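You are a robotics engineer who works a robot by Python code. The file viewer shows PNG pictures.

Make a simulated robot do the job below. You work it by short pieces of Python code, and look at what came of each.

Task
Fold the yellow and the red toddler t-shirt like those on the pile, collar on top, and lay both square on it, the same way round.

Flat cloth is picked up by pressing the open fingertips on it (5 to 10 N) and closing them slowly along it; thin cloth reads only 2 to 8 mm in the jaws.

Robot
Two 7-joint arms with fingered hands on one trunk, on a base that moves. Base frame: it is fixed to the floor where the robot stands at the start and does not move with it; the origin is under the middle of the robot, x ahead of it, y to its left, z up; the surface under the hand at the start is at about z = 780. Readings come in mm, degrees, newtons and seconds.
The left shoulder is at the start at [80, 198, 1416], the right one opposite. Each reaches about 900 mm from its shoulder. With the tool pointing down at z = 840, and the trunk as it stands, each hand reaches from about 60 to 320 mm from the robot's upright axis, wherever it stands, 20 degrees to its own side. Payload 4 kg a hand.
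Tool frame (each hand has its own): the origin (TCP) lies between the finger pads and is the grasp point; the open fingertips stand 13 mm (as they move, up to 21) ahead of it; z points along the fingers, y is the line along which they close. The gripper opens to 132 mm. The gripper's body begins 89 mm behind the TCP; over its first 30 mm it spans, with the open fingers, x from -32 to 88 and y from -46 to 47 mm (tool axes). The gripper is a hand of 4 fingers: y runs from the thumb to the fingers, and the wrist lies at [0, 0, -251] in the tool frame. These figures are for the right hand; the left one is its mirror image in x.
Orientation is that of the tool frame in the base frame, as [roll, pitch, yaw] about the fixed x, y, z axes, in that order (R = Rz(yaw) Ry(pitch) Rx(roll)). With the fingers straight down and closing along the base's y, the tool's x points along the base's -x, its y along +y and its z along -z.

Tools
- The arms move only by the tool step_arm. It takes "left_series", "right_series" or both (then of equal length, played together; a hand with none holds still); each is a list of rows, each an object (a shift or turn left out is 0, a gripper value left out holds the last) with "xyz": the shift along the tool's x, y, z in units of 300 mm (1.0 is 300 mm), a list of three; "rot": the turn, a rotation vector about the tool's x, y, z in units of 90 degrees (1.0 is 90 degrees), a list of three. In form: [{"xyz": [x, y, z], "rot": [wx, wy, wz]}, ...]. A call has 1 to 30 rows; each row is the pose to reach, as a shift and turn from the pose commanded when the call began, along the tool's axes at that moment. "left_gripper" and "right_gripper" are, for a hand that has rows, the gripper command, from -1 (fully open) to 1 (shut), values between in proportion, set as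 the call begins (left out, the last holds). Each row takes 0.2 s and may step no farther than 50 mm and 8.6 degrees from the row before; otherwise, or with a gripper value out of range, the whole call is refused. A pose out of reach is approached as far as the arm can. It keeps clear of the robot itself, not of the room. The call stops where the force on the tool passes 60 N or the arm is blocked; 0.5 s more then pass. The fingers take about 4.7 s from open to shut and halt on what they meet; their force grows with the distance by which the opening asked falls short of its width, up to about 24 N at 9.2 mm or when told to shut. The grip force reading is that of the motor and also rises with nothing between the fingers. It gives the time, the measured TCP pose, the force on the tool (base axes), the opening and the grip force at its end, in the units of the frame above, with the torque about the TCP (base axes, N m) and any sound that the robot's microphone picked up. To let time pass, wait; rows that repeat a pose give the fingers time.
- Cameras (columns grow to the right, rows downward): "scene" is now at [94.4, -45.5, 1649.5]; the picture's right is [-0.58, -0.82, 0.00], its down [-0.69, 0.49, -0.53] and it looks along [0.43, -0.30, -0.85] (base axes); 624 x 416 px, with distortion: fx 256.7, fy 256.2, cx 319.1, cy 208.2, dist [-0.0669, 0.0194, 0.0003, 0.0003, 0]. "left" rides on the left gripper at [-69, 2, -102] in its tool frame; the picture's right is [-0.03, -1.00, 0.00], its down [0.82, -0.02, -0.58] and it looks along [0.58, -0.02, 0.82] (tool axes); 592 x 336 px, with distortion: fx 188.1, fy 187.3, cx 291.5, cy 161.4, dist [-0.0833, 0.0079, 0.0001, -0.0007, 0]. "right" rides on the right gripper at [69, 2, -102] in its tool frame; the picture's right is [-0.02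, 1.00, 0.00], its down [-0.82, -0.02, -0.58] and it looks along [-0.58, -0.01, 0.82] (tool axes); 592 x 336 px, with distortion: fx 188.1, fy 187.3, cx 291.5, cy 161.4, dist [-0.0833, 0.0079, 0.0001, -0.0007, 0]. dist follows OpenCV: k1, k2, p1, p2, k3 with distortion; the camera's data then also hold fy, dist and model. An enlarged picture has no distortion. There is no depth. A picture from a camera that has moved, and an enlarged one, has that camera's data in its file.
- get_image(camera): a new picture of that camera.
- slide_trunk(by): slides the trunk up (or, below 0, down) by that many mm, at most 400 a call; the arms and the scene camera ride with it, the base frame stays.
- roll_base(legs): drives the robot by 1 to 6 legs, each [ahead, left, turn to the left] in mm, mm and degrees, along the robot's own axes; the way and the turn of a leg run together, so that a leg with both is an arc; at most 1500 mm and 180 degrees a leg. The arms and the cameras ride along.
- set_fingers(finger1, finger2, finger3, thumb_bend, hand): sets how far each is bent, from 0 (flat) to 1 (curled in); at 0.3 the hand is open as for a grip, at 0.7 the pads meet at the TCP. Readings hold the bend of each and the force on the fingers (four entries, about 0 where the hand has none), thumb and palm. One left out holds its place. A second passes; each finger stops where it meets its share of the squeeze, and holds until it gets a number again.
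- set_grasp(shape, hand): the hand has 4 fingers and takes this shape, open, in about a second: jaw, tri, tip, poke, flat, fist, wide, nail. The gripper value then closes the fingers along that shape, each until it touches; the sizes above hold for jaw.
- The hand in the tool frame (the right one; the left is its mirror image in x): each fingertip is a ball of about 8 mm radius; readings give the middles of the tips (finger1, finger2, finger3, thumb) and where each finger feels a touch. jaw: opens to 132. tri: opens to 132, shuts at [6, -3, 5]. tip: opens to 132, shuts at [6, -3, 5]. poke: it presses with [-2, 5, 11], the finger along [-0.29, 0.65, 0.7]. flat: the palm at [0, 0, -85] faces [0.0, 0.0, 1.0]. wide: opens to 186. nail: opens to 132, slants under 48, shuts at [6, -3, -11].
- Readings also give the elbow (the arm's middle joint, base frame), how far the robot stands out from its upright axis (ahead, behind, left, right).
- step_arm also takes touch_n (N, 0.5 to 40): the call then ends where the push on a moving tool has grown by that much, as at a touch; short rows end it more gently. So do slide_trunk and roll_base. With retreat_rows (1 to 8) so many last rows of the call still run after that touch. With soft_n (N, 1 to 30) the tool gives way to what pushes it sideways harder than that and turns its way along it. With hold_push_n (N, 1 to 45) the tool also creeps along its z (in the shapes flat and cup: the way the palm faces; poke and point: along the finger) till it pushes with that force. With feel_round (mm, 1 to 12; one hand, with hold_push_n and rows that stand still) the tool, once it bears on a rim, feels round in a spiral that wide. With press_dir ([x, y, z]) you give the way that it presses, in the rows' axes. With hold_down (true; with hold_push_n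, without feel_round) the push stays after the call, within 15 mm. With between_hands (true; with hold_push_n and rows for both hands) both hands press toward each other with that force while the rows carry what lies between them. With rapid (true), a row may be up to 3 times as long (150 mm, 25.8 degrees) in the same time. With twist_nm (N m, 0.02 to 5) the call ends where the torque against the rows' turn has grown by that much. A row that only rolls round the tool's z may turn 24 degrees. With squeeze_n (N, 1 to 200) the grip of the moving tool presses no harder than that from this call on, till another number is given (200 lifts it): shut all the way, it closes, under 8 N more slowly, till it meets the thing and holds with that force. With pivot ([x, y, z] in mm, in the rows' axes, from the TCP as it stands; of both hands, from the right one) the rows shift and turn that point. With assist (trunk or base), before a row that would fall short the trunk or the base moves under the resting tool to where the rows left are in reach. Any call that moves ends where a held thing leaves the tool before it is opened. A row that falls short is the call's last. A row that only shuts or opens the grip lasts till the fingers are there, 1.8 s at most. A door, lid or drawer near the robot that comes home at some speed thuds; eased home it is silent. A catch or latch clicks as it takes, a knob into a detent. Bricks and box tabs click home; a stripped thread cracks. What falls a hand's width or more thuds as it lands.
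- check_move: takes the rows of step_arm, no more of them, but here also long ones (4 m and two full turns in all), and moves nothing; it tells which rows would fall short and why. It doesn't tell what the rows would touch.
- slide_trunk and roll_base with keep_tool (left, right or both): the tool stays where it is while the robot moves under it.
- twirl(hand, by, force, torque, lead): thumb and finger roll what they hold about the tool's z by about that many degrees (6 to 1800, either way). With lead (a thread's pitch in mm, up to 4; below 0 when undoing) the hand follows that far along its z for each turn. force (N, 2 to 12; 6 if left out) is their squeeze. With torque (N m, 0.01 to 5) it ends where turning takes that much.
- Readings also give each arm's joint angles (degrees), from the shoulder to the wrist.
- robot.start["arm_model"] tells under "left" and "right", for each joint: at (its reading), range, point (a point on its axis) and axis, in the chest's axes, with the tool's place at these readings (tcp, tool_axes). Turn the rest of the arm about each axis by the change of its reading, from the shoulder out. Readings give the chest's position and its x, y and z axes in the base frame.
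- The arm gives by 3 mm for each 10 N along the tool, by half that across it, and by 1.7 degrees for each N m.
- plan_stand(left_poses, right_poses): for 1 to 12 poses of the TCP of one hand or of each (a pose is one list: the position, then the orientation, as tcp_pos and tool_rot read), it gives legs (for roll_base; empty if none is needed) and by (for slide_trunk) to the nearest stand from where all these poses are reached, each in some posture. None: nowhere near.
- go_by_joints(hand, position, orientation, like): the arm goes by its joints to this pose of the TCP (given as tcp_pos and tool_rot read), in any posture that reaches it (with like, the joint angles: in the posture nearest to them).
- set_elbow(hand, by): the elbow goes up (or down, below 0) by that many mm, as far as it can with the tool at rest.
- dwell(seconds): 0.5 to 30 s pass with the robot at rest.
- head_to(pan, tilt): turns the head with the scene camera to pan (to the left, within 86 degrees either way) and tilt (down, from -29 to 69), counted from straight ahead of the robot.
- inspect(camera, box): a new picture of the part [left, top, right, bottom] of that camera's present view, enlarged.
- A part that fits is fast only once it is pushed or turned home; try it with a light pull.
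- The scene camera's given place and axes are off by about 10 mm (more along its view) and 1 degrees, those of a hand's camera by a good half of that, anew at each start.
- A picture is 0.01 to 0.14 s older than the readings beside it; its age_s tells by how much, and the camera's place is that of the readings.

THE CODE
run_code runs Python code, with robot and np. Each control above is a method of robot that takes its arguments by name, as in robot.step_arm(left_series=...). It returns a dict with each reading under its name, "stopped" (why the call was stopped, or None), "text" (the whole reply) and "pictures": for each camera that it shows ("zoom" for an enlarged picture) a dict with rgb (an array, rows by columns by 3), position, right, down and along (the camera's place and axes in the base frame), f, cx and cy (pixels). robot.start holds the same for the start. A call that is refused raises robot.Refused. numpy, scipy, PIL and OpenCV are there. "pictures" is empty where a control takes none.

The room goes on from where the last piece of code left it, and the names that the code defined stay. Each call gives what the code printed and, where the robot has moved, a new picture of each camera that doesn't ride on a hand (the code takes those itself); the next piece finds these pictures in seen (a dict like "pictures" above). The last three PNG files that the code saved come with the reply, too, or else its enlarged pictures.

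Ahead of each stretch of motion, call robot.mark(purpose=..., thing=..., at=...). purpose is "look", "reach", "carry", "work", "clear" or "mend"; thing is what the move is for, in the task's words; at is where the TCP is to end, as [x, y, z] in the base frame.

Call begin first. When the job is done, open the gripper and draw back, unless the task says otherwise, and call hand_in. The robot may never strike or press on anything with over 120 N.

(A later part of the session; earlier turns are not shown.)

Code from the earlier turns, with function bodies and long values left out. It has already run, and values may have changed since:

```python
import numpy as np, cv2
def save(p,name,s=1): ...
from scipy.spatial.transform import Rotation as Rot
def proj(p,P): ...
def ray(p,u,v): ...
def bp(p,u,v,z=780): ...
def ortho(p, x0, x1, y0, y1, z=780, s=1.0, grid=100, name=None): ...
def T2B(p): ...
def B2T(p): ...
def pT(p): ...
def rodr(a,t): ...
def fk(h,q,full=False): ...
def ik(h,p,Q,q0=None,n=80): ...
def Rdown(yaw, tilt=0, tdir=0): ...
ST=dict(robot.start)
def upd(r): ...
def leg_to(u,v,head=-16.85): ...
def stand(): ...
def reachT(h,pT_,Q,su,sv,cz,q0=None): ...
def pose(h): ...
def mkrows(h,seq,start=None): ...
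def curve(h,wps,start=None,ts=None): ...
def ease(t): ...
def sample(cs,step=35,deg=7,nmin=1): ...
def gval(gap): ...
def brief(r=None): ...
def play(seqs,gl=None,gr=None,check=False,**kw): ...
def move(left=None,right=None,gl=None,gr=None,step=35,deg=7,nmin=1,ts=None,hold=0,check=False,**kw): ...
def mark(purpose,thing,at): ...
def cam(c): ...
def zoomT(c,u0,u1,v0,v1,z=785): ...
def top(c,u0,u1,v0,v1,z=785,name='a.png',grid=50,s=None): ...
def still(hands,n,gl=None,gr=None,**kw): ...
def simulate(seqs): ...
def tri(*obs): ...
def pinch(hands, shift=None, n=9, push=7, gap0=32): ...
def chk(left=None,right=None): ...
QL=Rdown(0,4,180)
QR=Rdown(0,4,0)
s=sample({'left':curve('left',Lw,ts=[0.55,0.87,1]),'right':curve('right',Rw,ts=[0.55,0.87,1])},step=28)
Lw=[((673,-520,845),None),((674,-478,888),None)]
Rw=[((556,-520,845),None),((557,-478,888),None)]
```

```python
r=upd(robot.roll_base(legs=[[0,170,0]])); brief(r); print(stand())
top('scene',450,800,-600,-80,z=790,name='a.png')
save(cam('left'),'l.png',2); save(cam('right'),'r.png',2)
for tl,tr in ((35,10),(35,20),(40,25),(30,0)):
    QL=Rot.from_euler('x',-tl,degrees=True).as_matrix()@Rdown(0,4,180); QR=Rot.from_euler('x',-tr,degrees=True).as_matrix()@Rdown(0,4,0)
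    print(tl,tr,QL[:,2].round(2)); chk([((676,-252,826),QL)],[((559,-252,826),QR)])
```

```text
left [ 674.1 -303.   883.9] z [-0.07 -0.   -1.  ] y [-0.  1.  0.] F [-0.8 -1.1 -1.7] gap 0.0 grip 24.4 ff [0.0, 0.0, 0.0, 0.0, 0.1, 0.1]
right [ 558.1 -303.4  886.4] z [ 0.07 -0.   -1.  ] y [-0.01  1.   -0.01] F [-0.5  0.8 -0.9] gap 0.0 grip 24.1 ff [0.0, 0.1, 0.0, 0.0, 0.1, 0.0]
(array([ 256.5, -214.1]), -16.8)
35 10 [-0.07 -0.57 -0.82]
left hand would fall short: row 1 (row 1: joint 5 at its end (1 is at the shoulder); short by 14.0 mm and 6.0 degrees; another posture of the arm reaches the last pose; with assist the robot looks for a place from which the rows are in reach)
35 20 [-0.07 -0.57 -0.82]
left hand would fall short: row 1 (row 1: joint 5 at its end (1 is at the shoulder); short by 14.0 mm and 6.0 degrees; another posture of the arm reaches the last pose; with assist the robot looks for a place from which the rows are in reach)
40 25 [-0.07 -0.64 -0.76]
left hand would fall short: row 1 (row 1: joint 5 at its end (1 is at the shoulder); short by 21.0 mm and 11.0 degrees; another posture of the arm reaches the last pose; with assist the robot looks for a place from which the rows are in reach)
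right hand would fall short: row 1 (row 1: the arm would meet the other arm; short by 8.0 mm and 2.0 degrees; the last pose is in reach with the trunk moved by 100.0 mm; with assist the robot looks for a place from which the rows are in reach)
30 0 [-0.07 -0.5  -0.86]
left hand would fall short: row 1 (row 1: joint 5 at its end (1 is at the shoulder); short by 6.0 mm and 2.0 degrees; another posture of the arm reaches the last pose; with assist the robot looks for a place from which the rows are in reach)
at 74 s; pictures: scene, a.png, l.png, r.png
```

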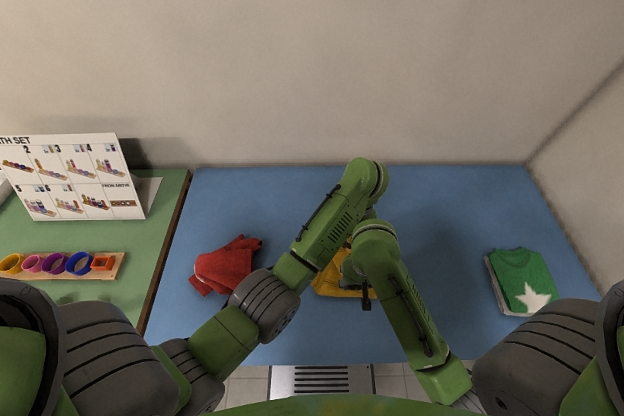

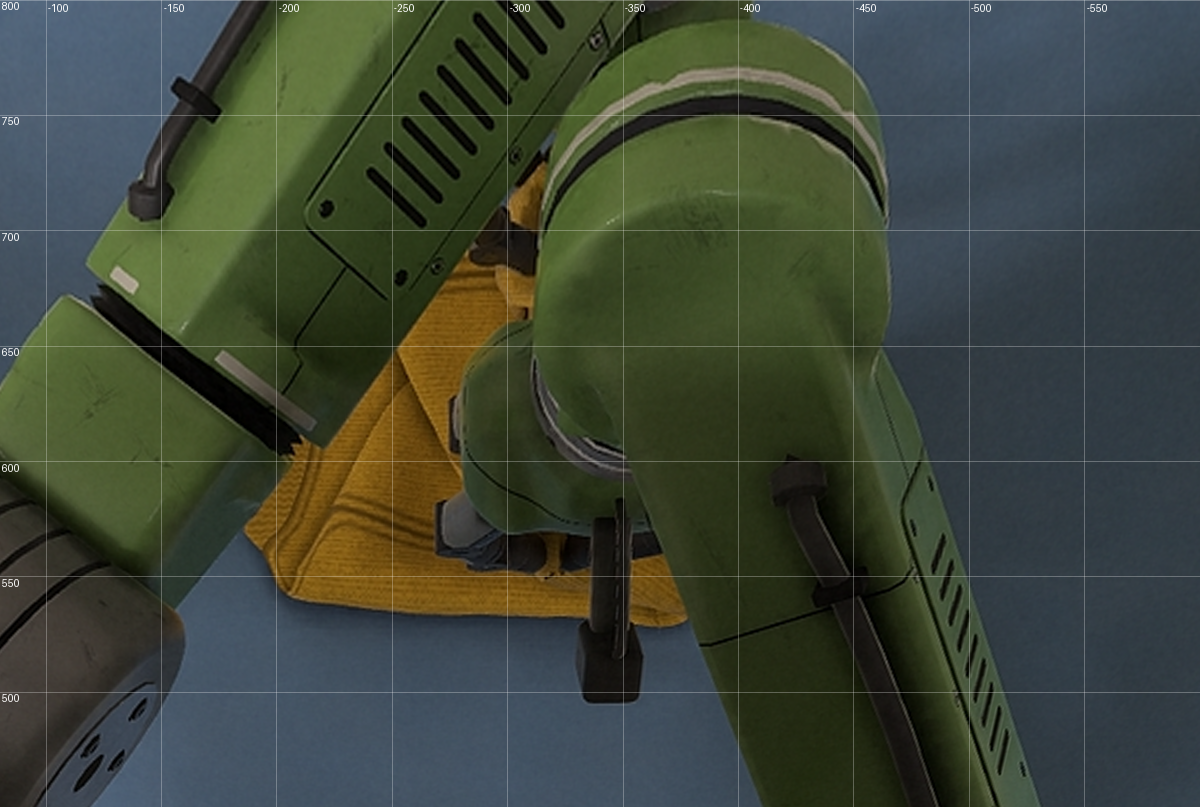

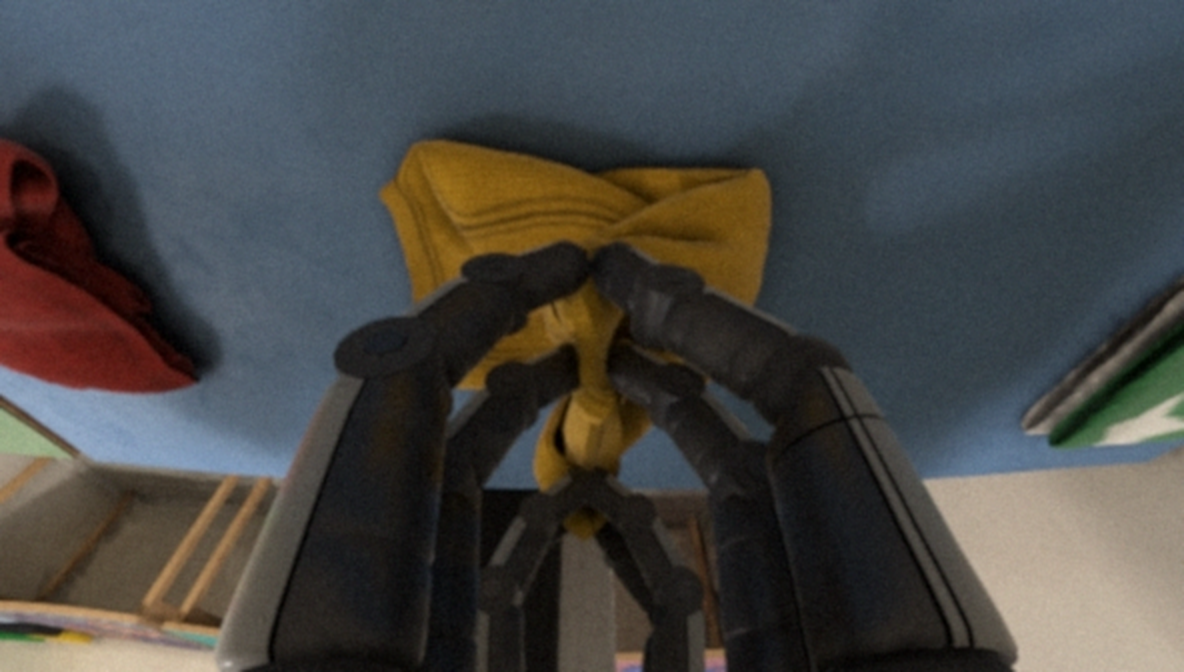

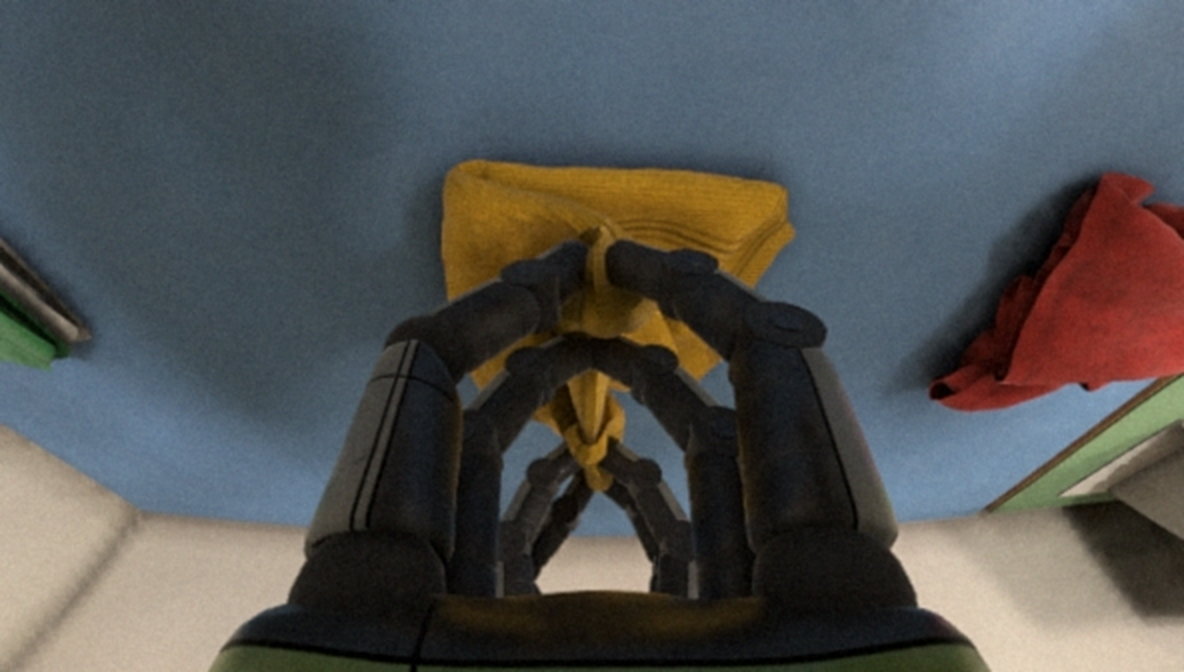

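```python
def RX(a): return Rot.from_euler('x',a,degrees=True).as_matrix()
def RY(a): return Rot.from_euler('y',a,degrees=True).as_matrix()
def RZ(a): return Rot.from_euler('z',a,degrees=True).as_matrix()
QL=RX(-23)@Rdown(0,4,180); QR=RX(-12)@Rdown(0,4,0)
Lw=[((679,-262,858),RX(-15)@Rdown(0,4,180)),((681,-247,824),QL)]
Rw=[((562,-262,858),RX(-7)@Rdown(0,4,0)),((563,-247,824),QR)]
s=sample({'left':curve('left',Lw,ts=[0.6,1]),'right':curve('right',Rw,ts=[0.6,1])},step=18); print(len(s['left']))
chk(s['left'],s['right'])
r=play(s)
top('left',480,760,-460,-140,z=795,name='l.png'); top('right',480,760,-460,-140,z=795,name='r.png');
save(cam('right'),'r2.png',2)
```

```text
6
every row is in reach
left [ 680.9 -248.   824.4] z [-0.07 -0.39 -0.92] y [-0.    0.92 -0.39] F [-0.7  0.8 -0.3] gap 0.0 grip 23.9 ff [0.1, 0.0, 0.1, 0.1, 0.1, 0.1]
right [ 562.8 -248.3  823.9] z [ 0.07 -0.21 -0.98] y [-0.    0.98 -0.21] F [0.4 2.2 1.1] gap 0.0 grip 24.1 ff [0.0, 0.1, 0.1, 0.1, 0.1, 0.0]
>> left joints allow a turn about the tool's z of: [60.0, -280.0]
>> right joints allow a turn about the tool's z of: [170.0, -190.0]
at 79 s; pictures: scene, l.png, r.png, r2.png
```

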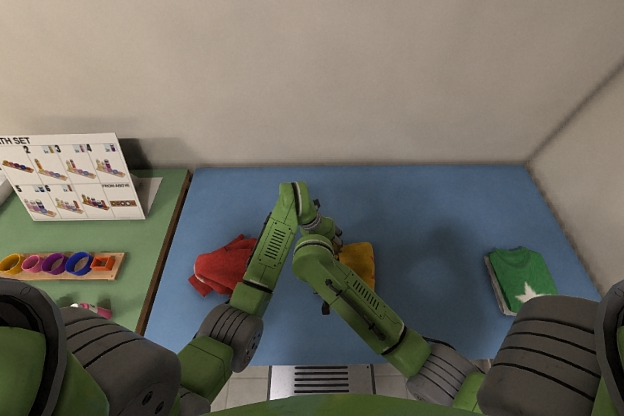

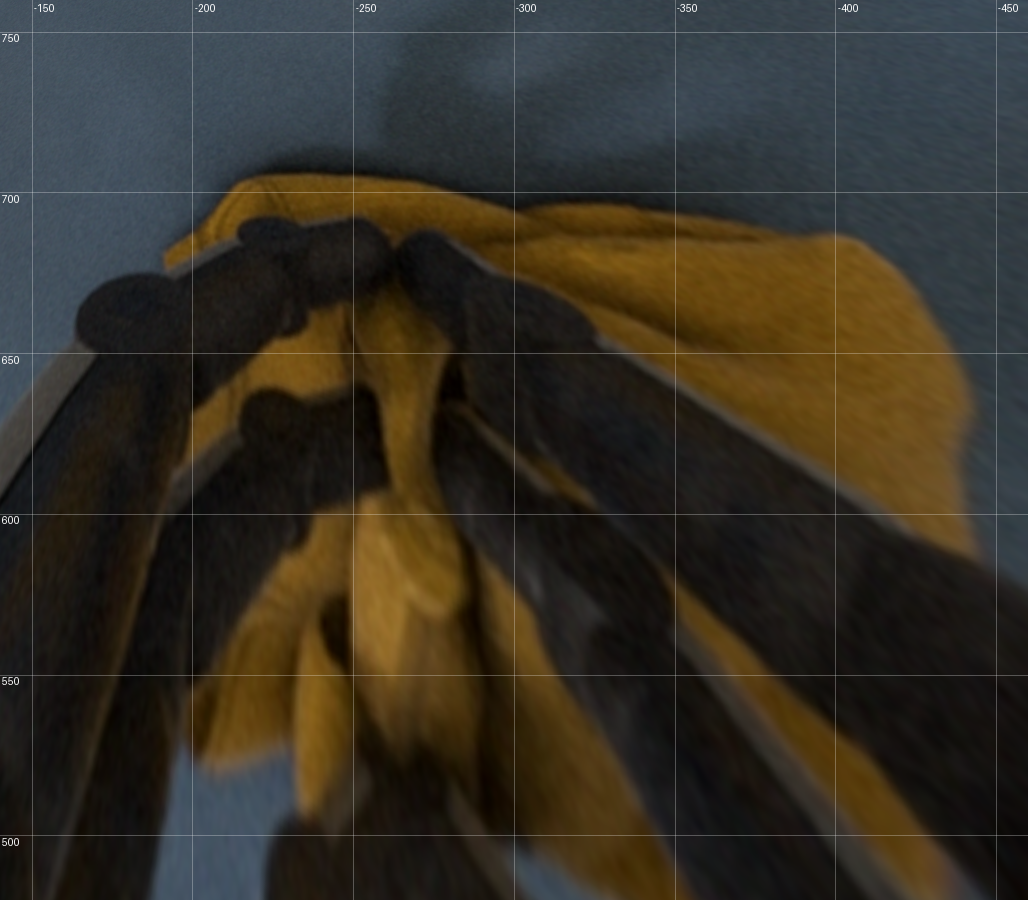

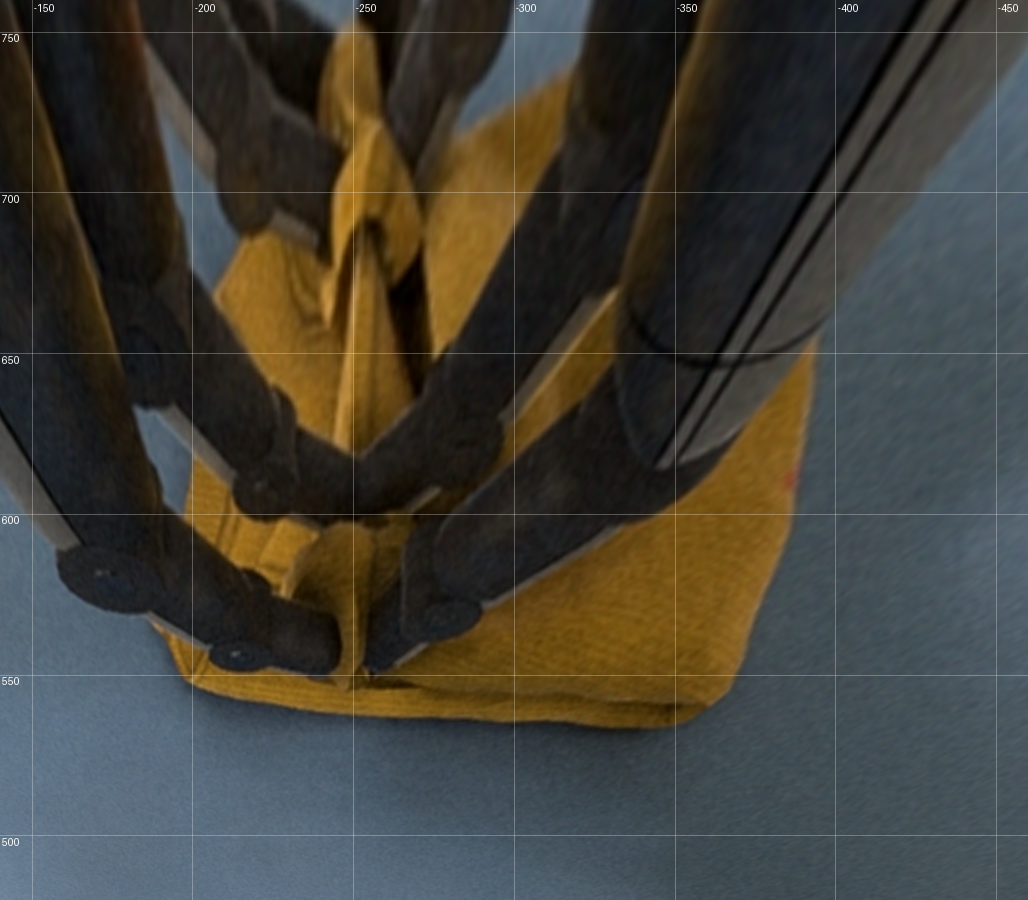

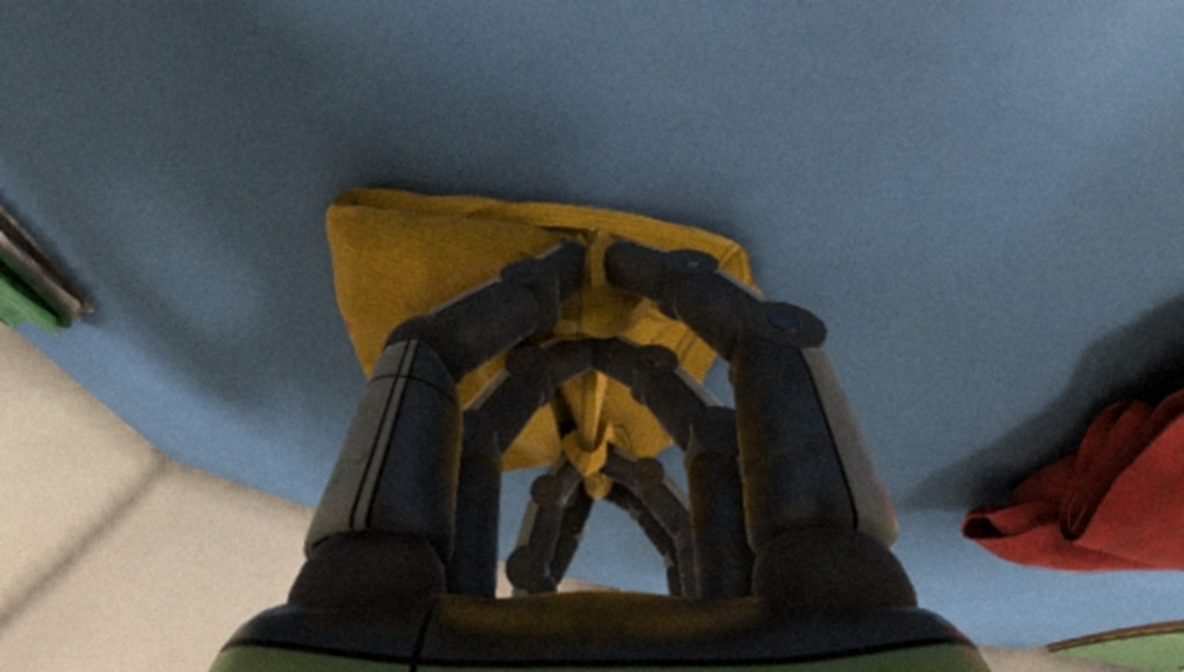

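```python
top('scene',480,760,-460,-140,z=797,name='a.png');
```

```text
at 82 s; pictures: a.png
```

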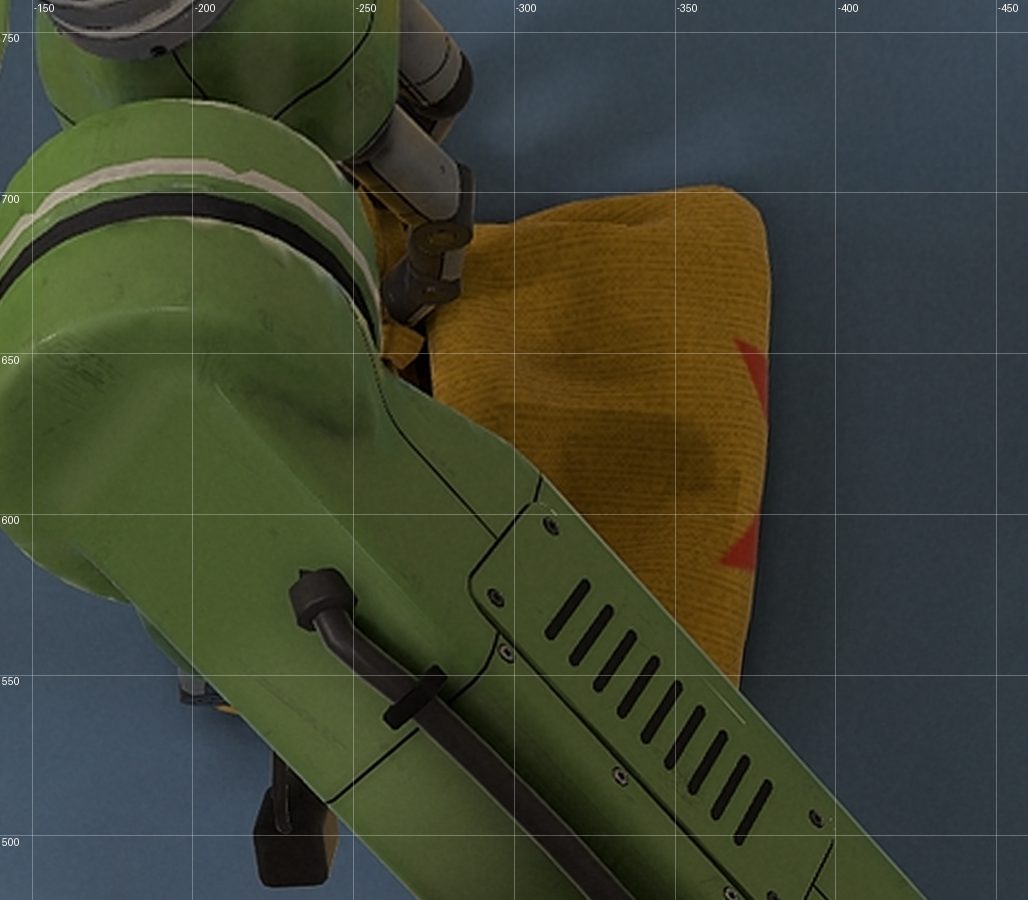

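```python
mark('clear','yellow t-shirt, hem',[681,-236,835])
p,Q=pose('left'); p2,Q2=pose('right')
r=move(left=[(p+[0,14,8],None)],right=[(p2+[0,14,6],None)],gl=36,gr=36,nmin=6)
QL=Rdown(-3,5,180); QR=Rdown(-3,5,0)
Lw=[((680,-238,880),RX(-15)@Rdown(0,5,180)),((675,-385,885),QL)]
Rw=[((562,-238,880),RX(-7)@Rdown(0,5,0)),((560,-380,885),QR)]
s=sample({'left':curve('left',Lw,ts=[0.3,1]),'right':curve('right',Rw,ts=[0.3,1])},step=30); print(len(s['left']))
chk(s['left'],s['right'])
mark('reach','folded yellow t-shirt, fold end',[675,-360,800])
r=play(s,gl=50,gr=50)
top('scene',480,760,-460,-140,z=797,name='a.png');
save(cam('left'),'l.png',2); save(cam('right'),'r.png',2)
```

```text
left [ 680.6 -234.7  831.4] z [-0.07 -0.39 -0.92] y [-0.    0.92 -0.39] F [ 0.6 -0.9 -1.8] gap 37.4 grip 0.0 ff [0.0, 0.0, 0.0, 0.0, 0.0, 0.0]
right [ 562.5 -234.5  829.5] z [ 0.07 -0.21 -0.98] y [-0.    0.98 -0.21] F [-0.9  0.6 -0.6] gap 36.2 grip 0.0 ff [0.1, 0.0, 0.1, 0.0, 0.0, 0.0]
>> left joints allow a turn about the tool's z of: [60.0, -280.0]
>> right joints allow a turn about the tool's z of: [170.0, -190.0]
11
every row is in reach
left [ 675.2 -384.9  885.6] z [-0.09  0.   -1.  ] y [ 0.05  1.   -0.  ] F [-1.8 -0.6 -2. ] gap 49.9 grip 0.1 ff [0.0, 0.0, 0.0, 0.0, 0.0, 0.1]
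right [ 560.  -380.4  885.3] z [ 0.09  0.   -1.  ] y [0.05 1.   0.01] F [ 0.1  2.4 -0.2] gap 49.9 grip 0.1 ff [0.0, 0.1, 0.0, 0.0, 0.0, 0.0]
>> left joints allow a turn about the tool's z of: [80.0, -280.0]
>> right joints allow a turn about the tool's z of: [200.0, -160.0]
at 88 s; pictures: scene, a.png, l.png, r.png
```

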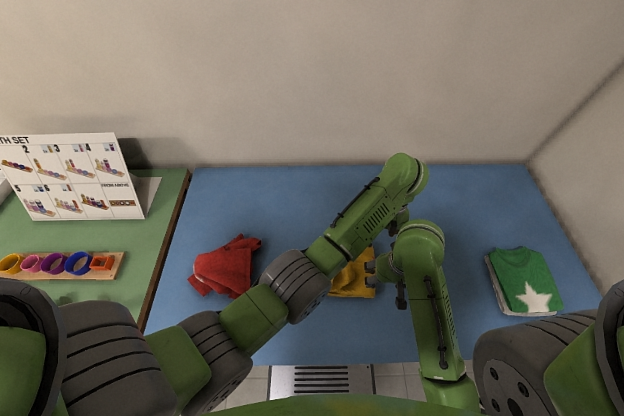

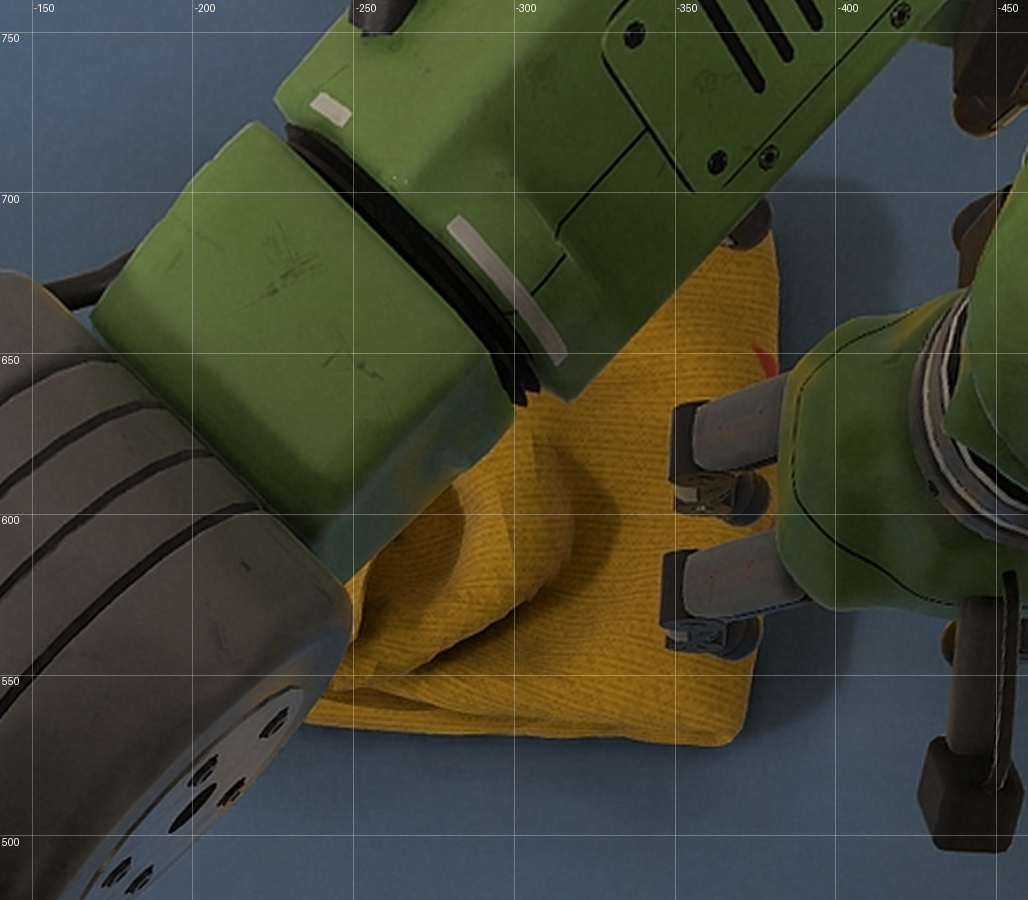

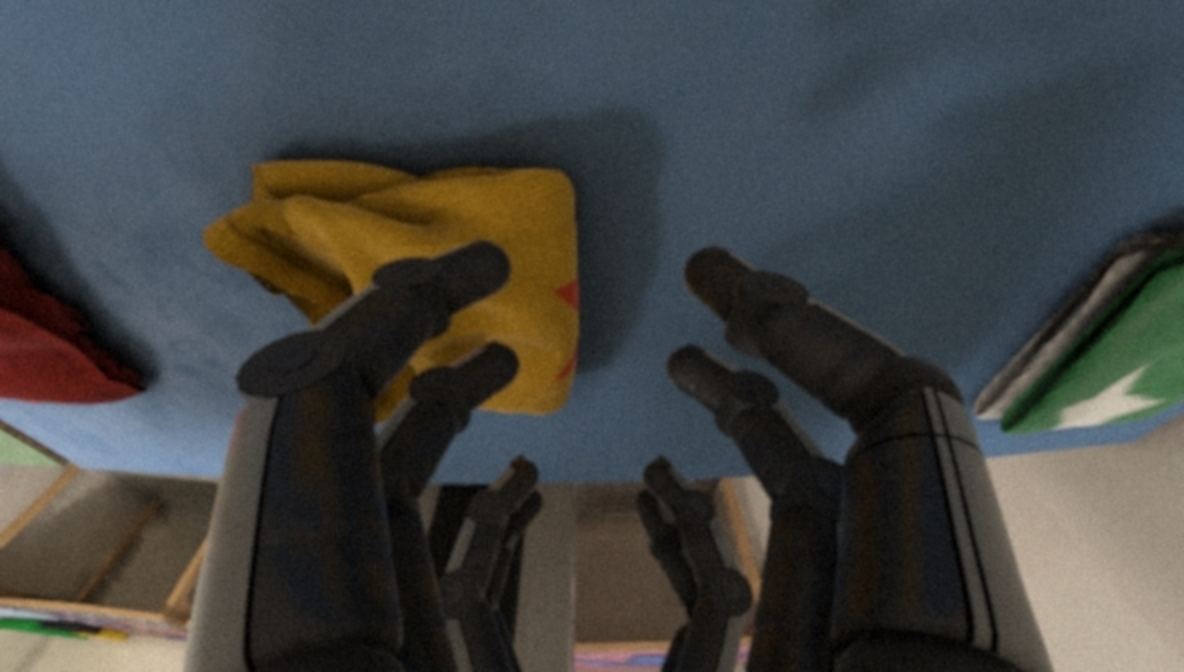

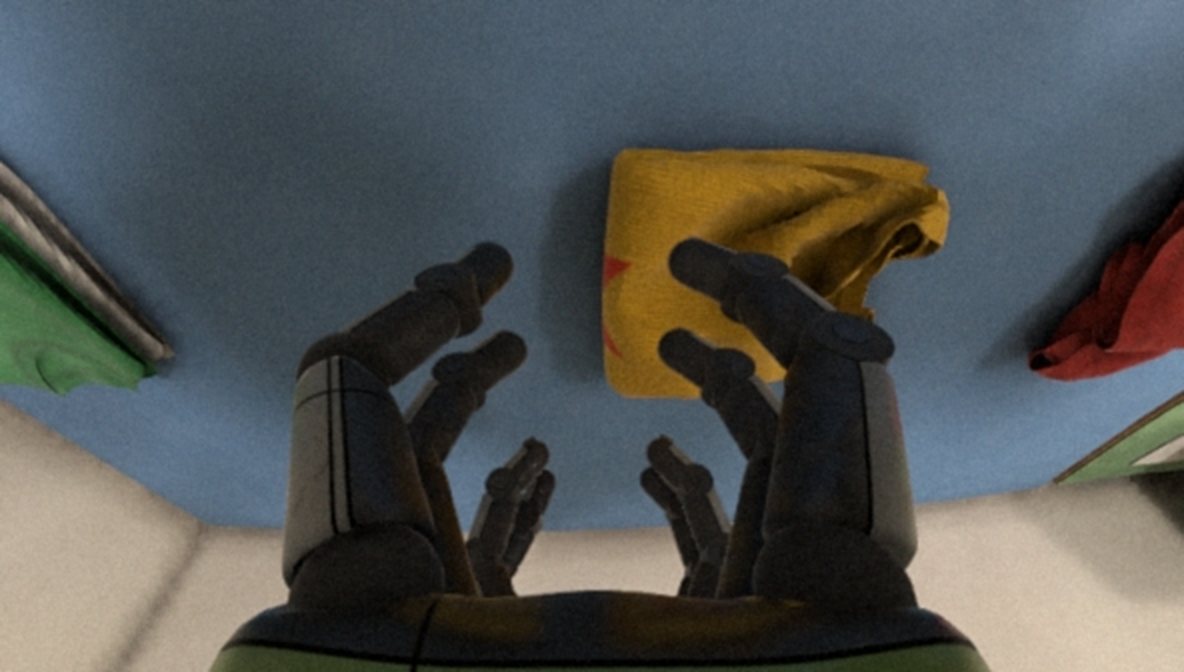

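```python
save(robot.inspect(camera='right',box=[290,55,490,215])['pictures']['zoom'],'r.png',2.2)
save(robot.inspect(camera='left',box=[90,65,300,220])['pictures']['zoom'],'l.png',2.2)
```

```text
at 88 s; pictures: r.png, l.png
```

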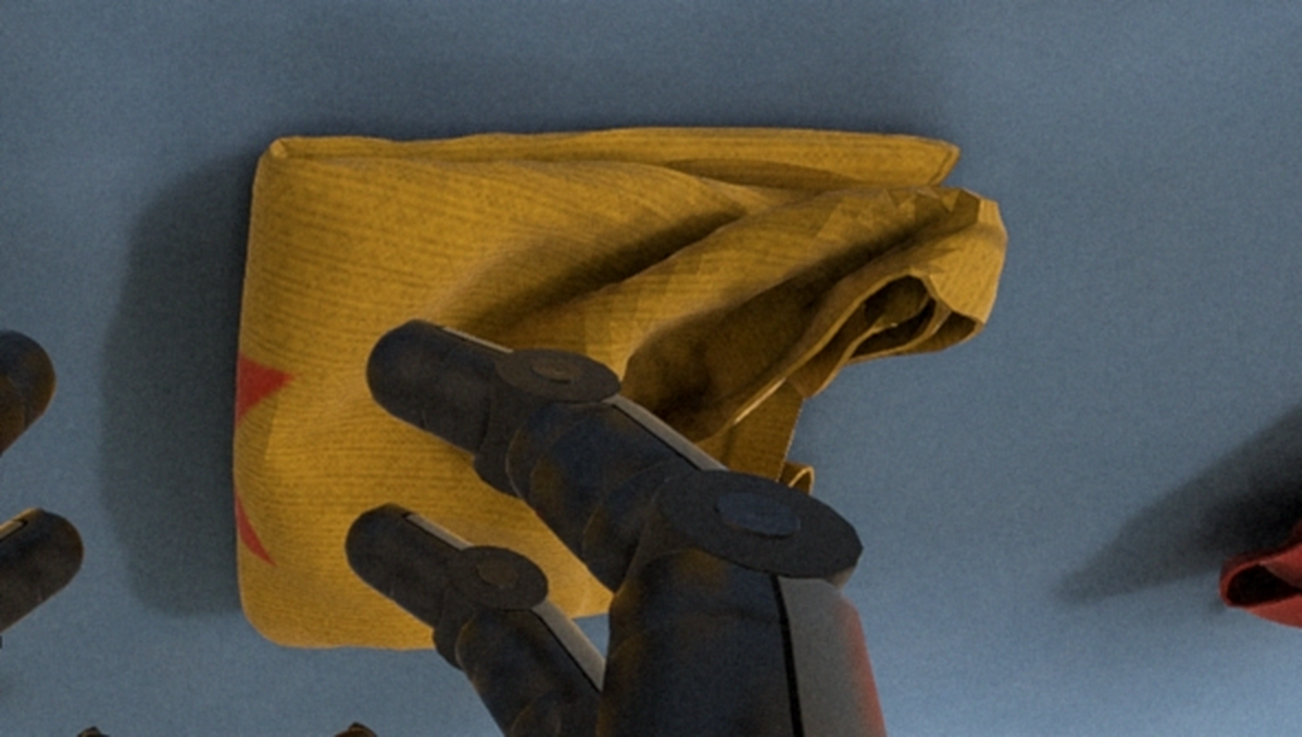

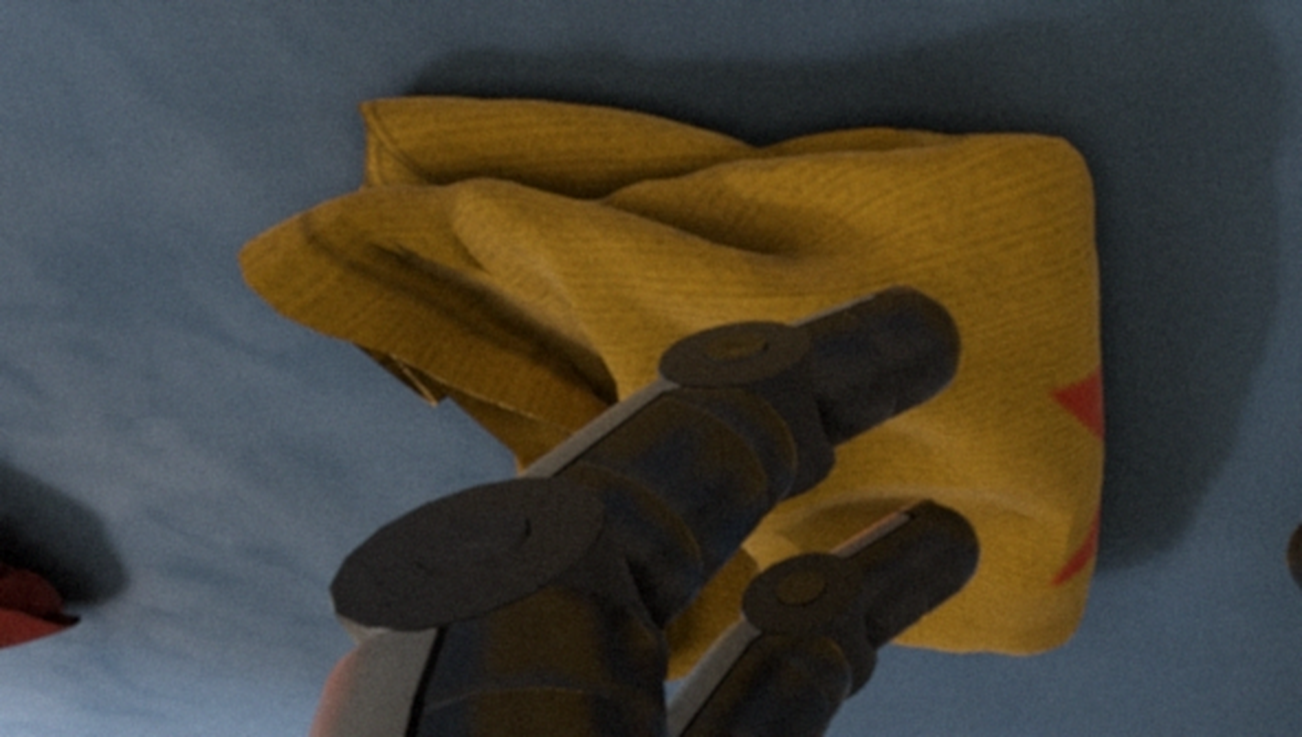

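```python
QL=Rdown(-3,4,180); QR=Rdown(-3,4,0)
Lw=[((675,-360,835),QL),((675,-359,803),QL)]
Rw=[((560,-353,835),QR),((560,-352,803),QR)]
s=sample({'left':curve('left',Lw,ts=[0.55,1]),'right':curve('right',Rw,ts=[0.55,1])},step=18); print(len(s['left']))
chk(s['left'],s['right'])
r=play(s,gl=46,gr=46)
save(cam('left'),'l.png',2); save(cam('right'),'r.png',2)
```

```text
7
every row is in reach
left [ 674.5 -359.6  803.7] z [-0.07 -0.   -1.  ] y [ 0.05  1.   -0.01] F [-1.3 -0.6  1.1] gap 46.4 grip 0.2 ff [0.0, 0.0, 0.0, 0.1, 0.0, 0.0]
right [ 559.8 -351.6  803.4] z [ 0.07 -0.   -1.  ] y [0.05 1.   0.  ] F [-1.2  0.9  1.9] gap 45.5 grip 0.0 ff [0.1, 0.1, 0.1, 0.0, 0.0, 0.0]
>> left joints allow a turn about the tool's z of: [80.0, -270.0]
>> right joints allow a turn about the tool's z of: [210.0, -150.0]
at 90 s; pictures: scene, l.png, r.png
```

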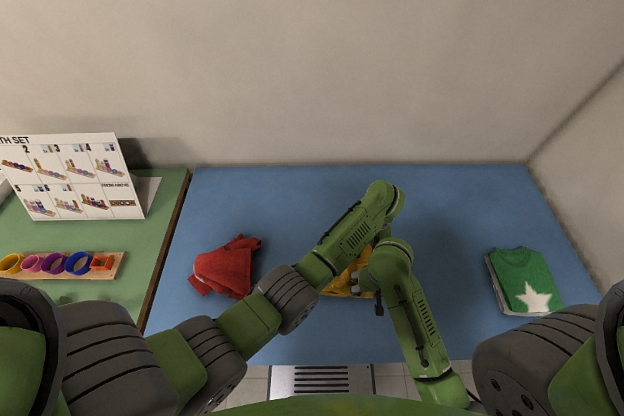

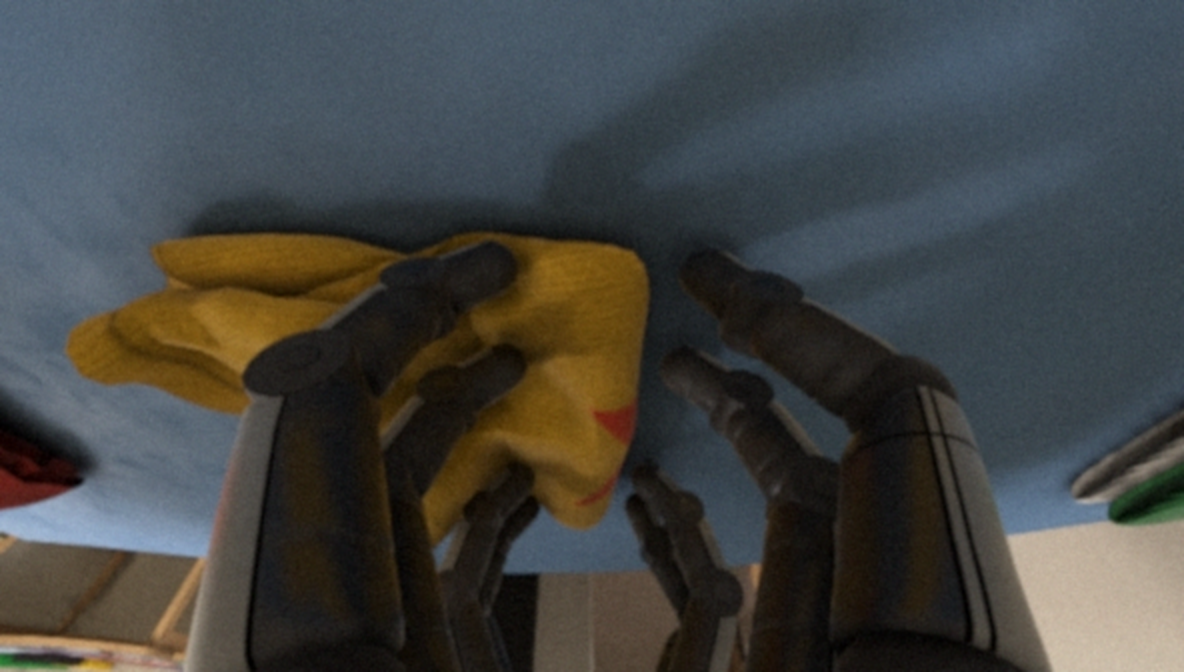

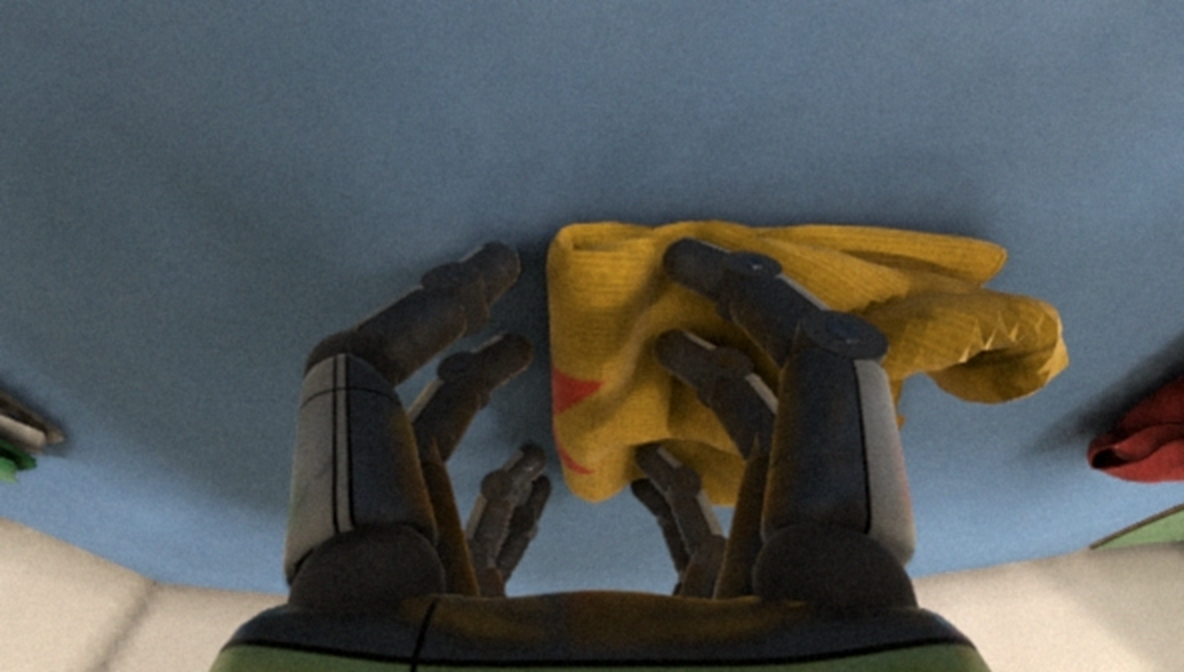

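```python
r=pinch(['left','right'],{'left':[1,18,0],'right':[1,18,0]},gap0=46,push=6)
save(cam('left'),'l.png',2); save(cam('right'),'r.png',2)
top('scene',430,720,-960,-680,z=808,name='a.png');
```

```text
left [ 674.7 -360.2  802.1] z [-0.07 -0.   -1.  ] y [ 0.05  1.   -0.01] F [-1.2 -1.1  5.5] gap 46.4 grip 0.1 ff [0.0, 0.0, 0.0, 0.0, 0.0, 0.1]
right [ 559.4 -351.9  801.8] z [ 0.07  0.   -1.  ] y [0.05 1.   0.01] F [-1.4  2.1  4.3] gap 45.8 grip 0.0 ff [0.0, 0.0, 0.1, 0.0, 0.0, 0.1]
>> left joints allow a turn about the tool's z of: [90.0, -260.0]
>> right joints allow a turn about the tool's z of: [210.0, -150.0]
left [ 675.8 -341.7  802.7] z [-0.07 -0.   -1.  ] y [ 0.05  1.   -0.01] F [-1.5 -0.8  3.4] gap 0.0 grip 24.2 ff [0.0, 0.0, 0.0, 0.0, 0.0, 0.0]
right [ 561.3 -333.8  801.9] z [ 0.07  0.   -1.  ] y [0.05 1.   0.01] F [-0.1  0.3  4.2] gap 0.0 grip 24.0 ff [0.1, 0.0, 0.1, 0.0, 0.0, 0.1]
>> left joints allow a turn about the tool's z of: [80.0, -270.0]
>> right joints allow a turn about the tool's z of: [200.0, -150.0]
at 94 s; pictures: scene, l.png, r.png, a.png
```

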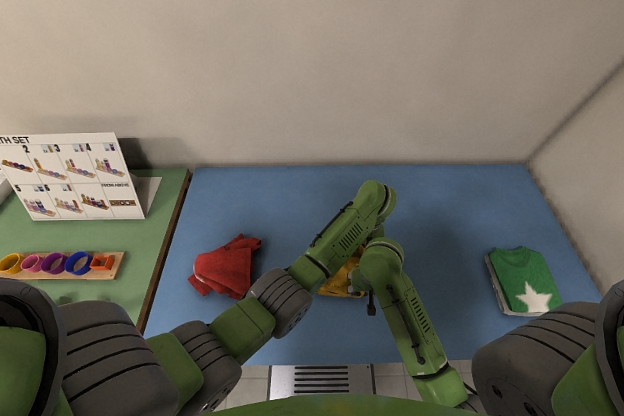

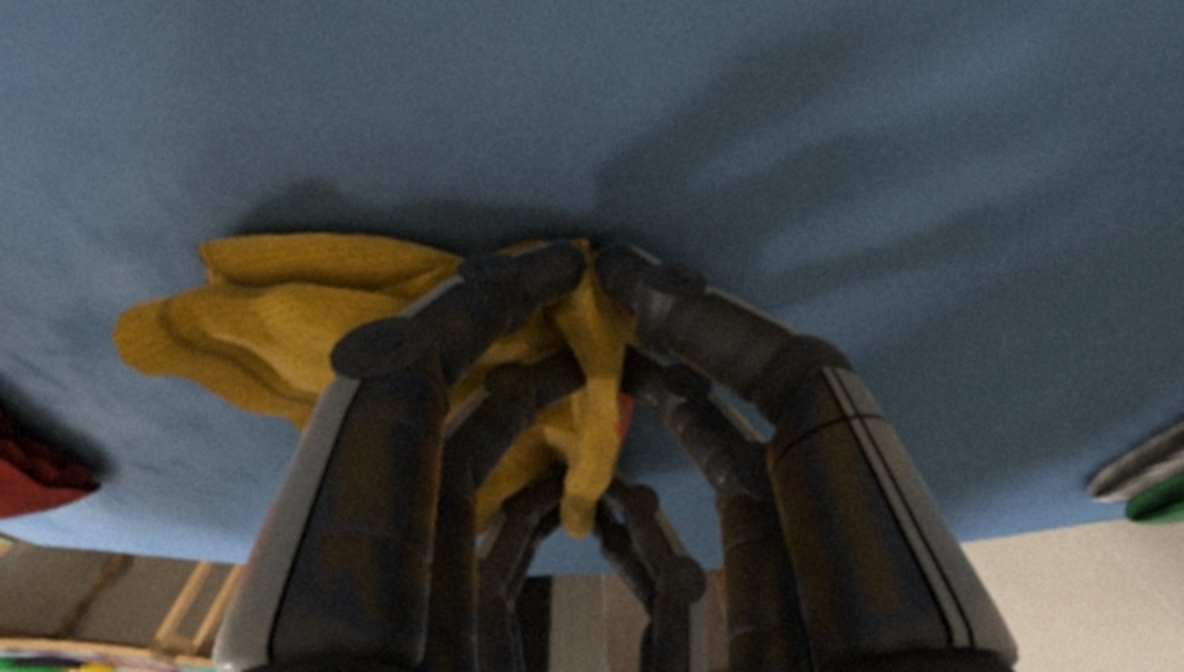

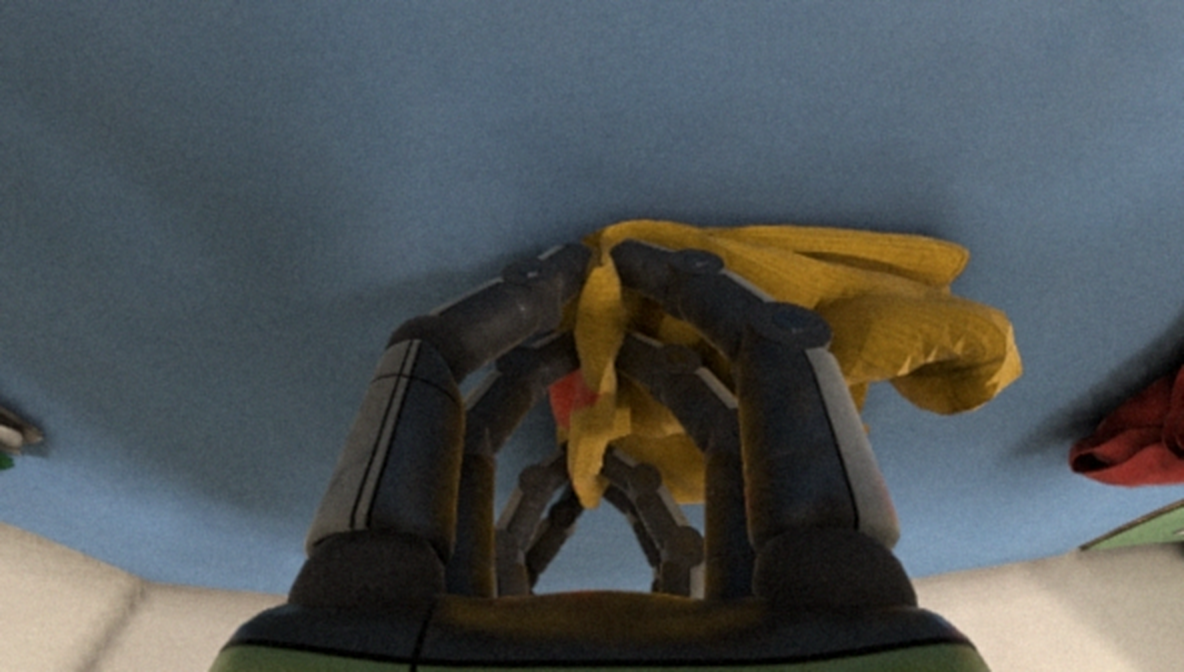

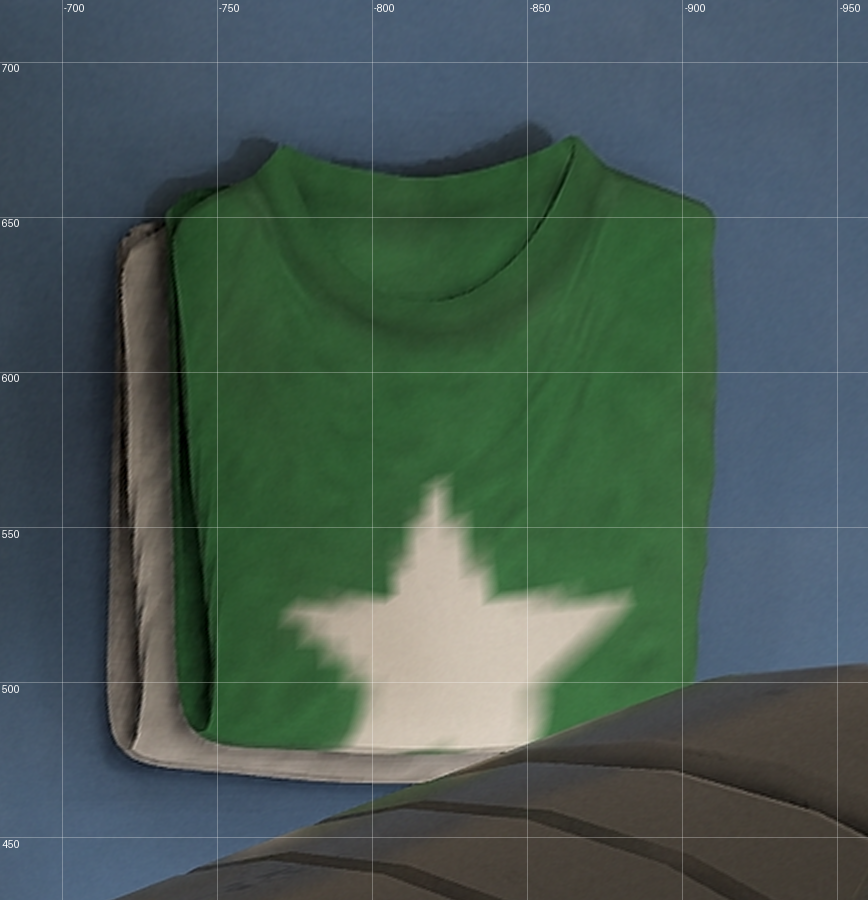

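```python
def rigid(wps,ts=None,step=32,deg=7,nmin=1):
    # wps: list of (centre, rotation applied to the pair about its centre)
    (pl,Ql),(pr,Qr)=pose('left'),pose('right'); c0=(pl+pr)/2
    c=curve('left',wps,start=(c0,np.eye(3)),ts=ts)
    def mk(p,Q):
        def f(t):
            a,Rm=c(t); return a+Rm@(p-c0),Rm@Q
        return f
    return sample({'left':mk(pl,Ql),'right':mk(pr,Qr)},step,deg,nmin)
s=rigid([((619,-322,880),np.eye(3)),((630,-325,985),RZ(15)),((730,-375,1055),RY(-15)@RZ(94))],ts=[0.22,0.5,1],step=30,deg=6.5)
print(len(s['left']), s['left'][-1][0], s['right'][-1][0]); simulate(s); chk(s['left'],s['right'])
```

```text
31 [ 729.82126603 -317.62022187 1055.36621885] [ 730.17873397 -432.37977813 1054.63378115]
left worst 0.5 min [ -42.   -4.   43.   35.  100.  124. -108.] max [-36.   8.  83.  60. 140. 162. -35.]
right worst 18.5 min [ -24.  -64.   52.   69.   41. -162. -112.] max [   7.  -29.   93.  100.   79. -123.   -9.]
Traceback (most recent call last):
  File "code35", line 12, in <module>
    print(len(s['left']), s['left'][-1][0], s['right'][-1][0]); simulate(s); chk(s['left'],s['right'])
                                                                             ~~~^^^^^^^^^^^^^^^^^^^^^^
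  File "code24", line 6, in chk
    t=robot.check_move(**args)['text']; print('\n'.join(l for l in t.split('\n') if 'fingertips at the last' not in l and not l.startswith('at ')))
      ~~~~~~~~~~~~~~~~^^^^^^^^
Refused: the rows must be a list of 1 to 30 entries
at 94 s; pictures: none, as the robot has not moved
```

```python
def simulate2(seqs,cp,q0=None):
    out={}
    for h,s in seqs.items():
        q=np.array(ST[h+'_joint angles'] if q0 is None else q0[h]); worst=0; qs=[]
        for p,Q in s:
            q,e=ik(h,p-cp,Q,q); worst=max(worst,e); qs.append(q)
        qs=np.array(qs); print(h,'worst',round(worst,1),'min',qs.min(0).round(),'max',qs.max(0).round()); out[h]=q
    return out
s=rigid([((630,-325,885),RZ(15)),((730,-375,955),RY(-15)@RZ(94))],ts=[0.28,1],step=30,deg=7)
print(len(s['left'])); simulate(s); chk(s['left'],s['right'])
```

```text
20
left worst 0.5 min [-42.  -5.  44.  46. 118. 125. -94.] max [-36.   7.  60.  73. 139. 146. -17.]
right worst 0.5 min [ -20.  -53.   50.   96.   42. -160. -114.] max [   7.  -15.   66.  103.   76. -124.  -26.]
every row is in reach
at 94 s; pictures: scene
```

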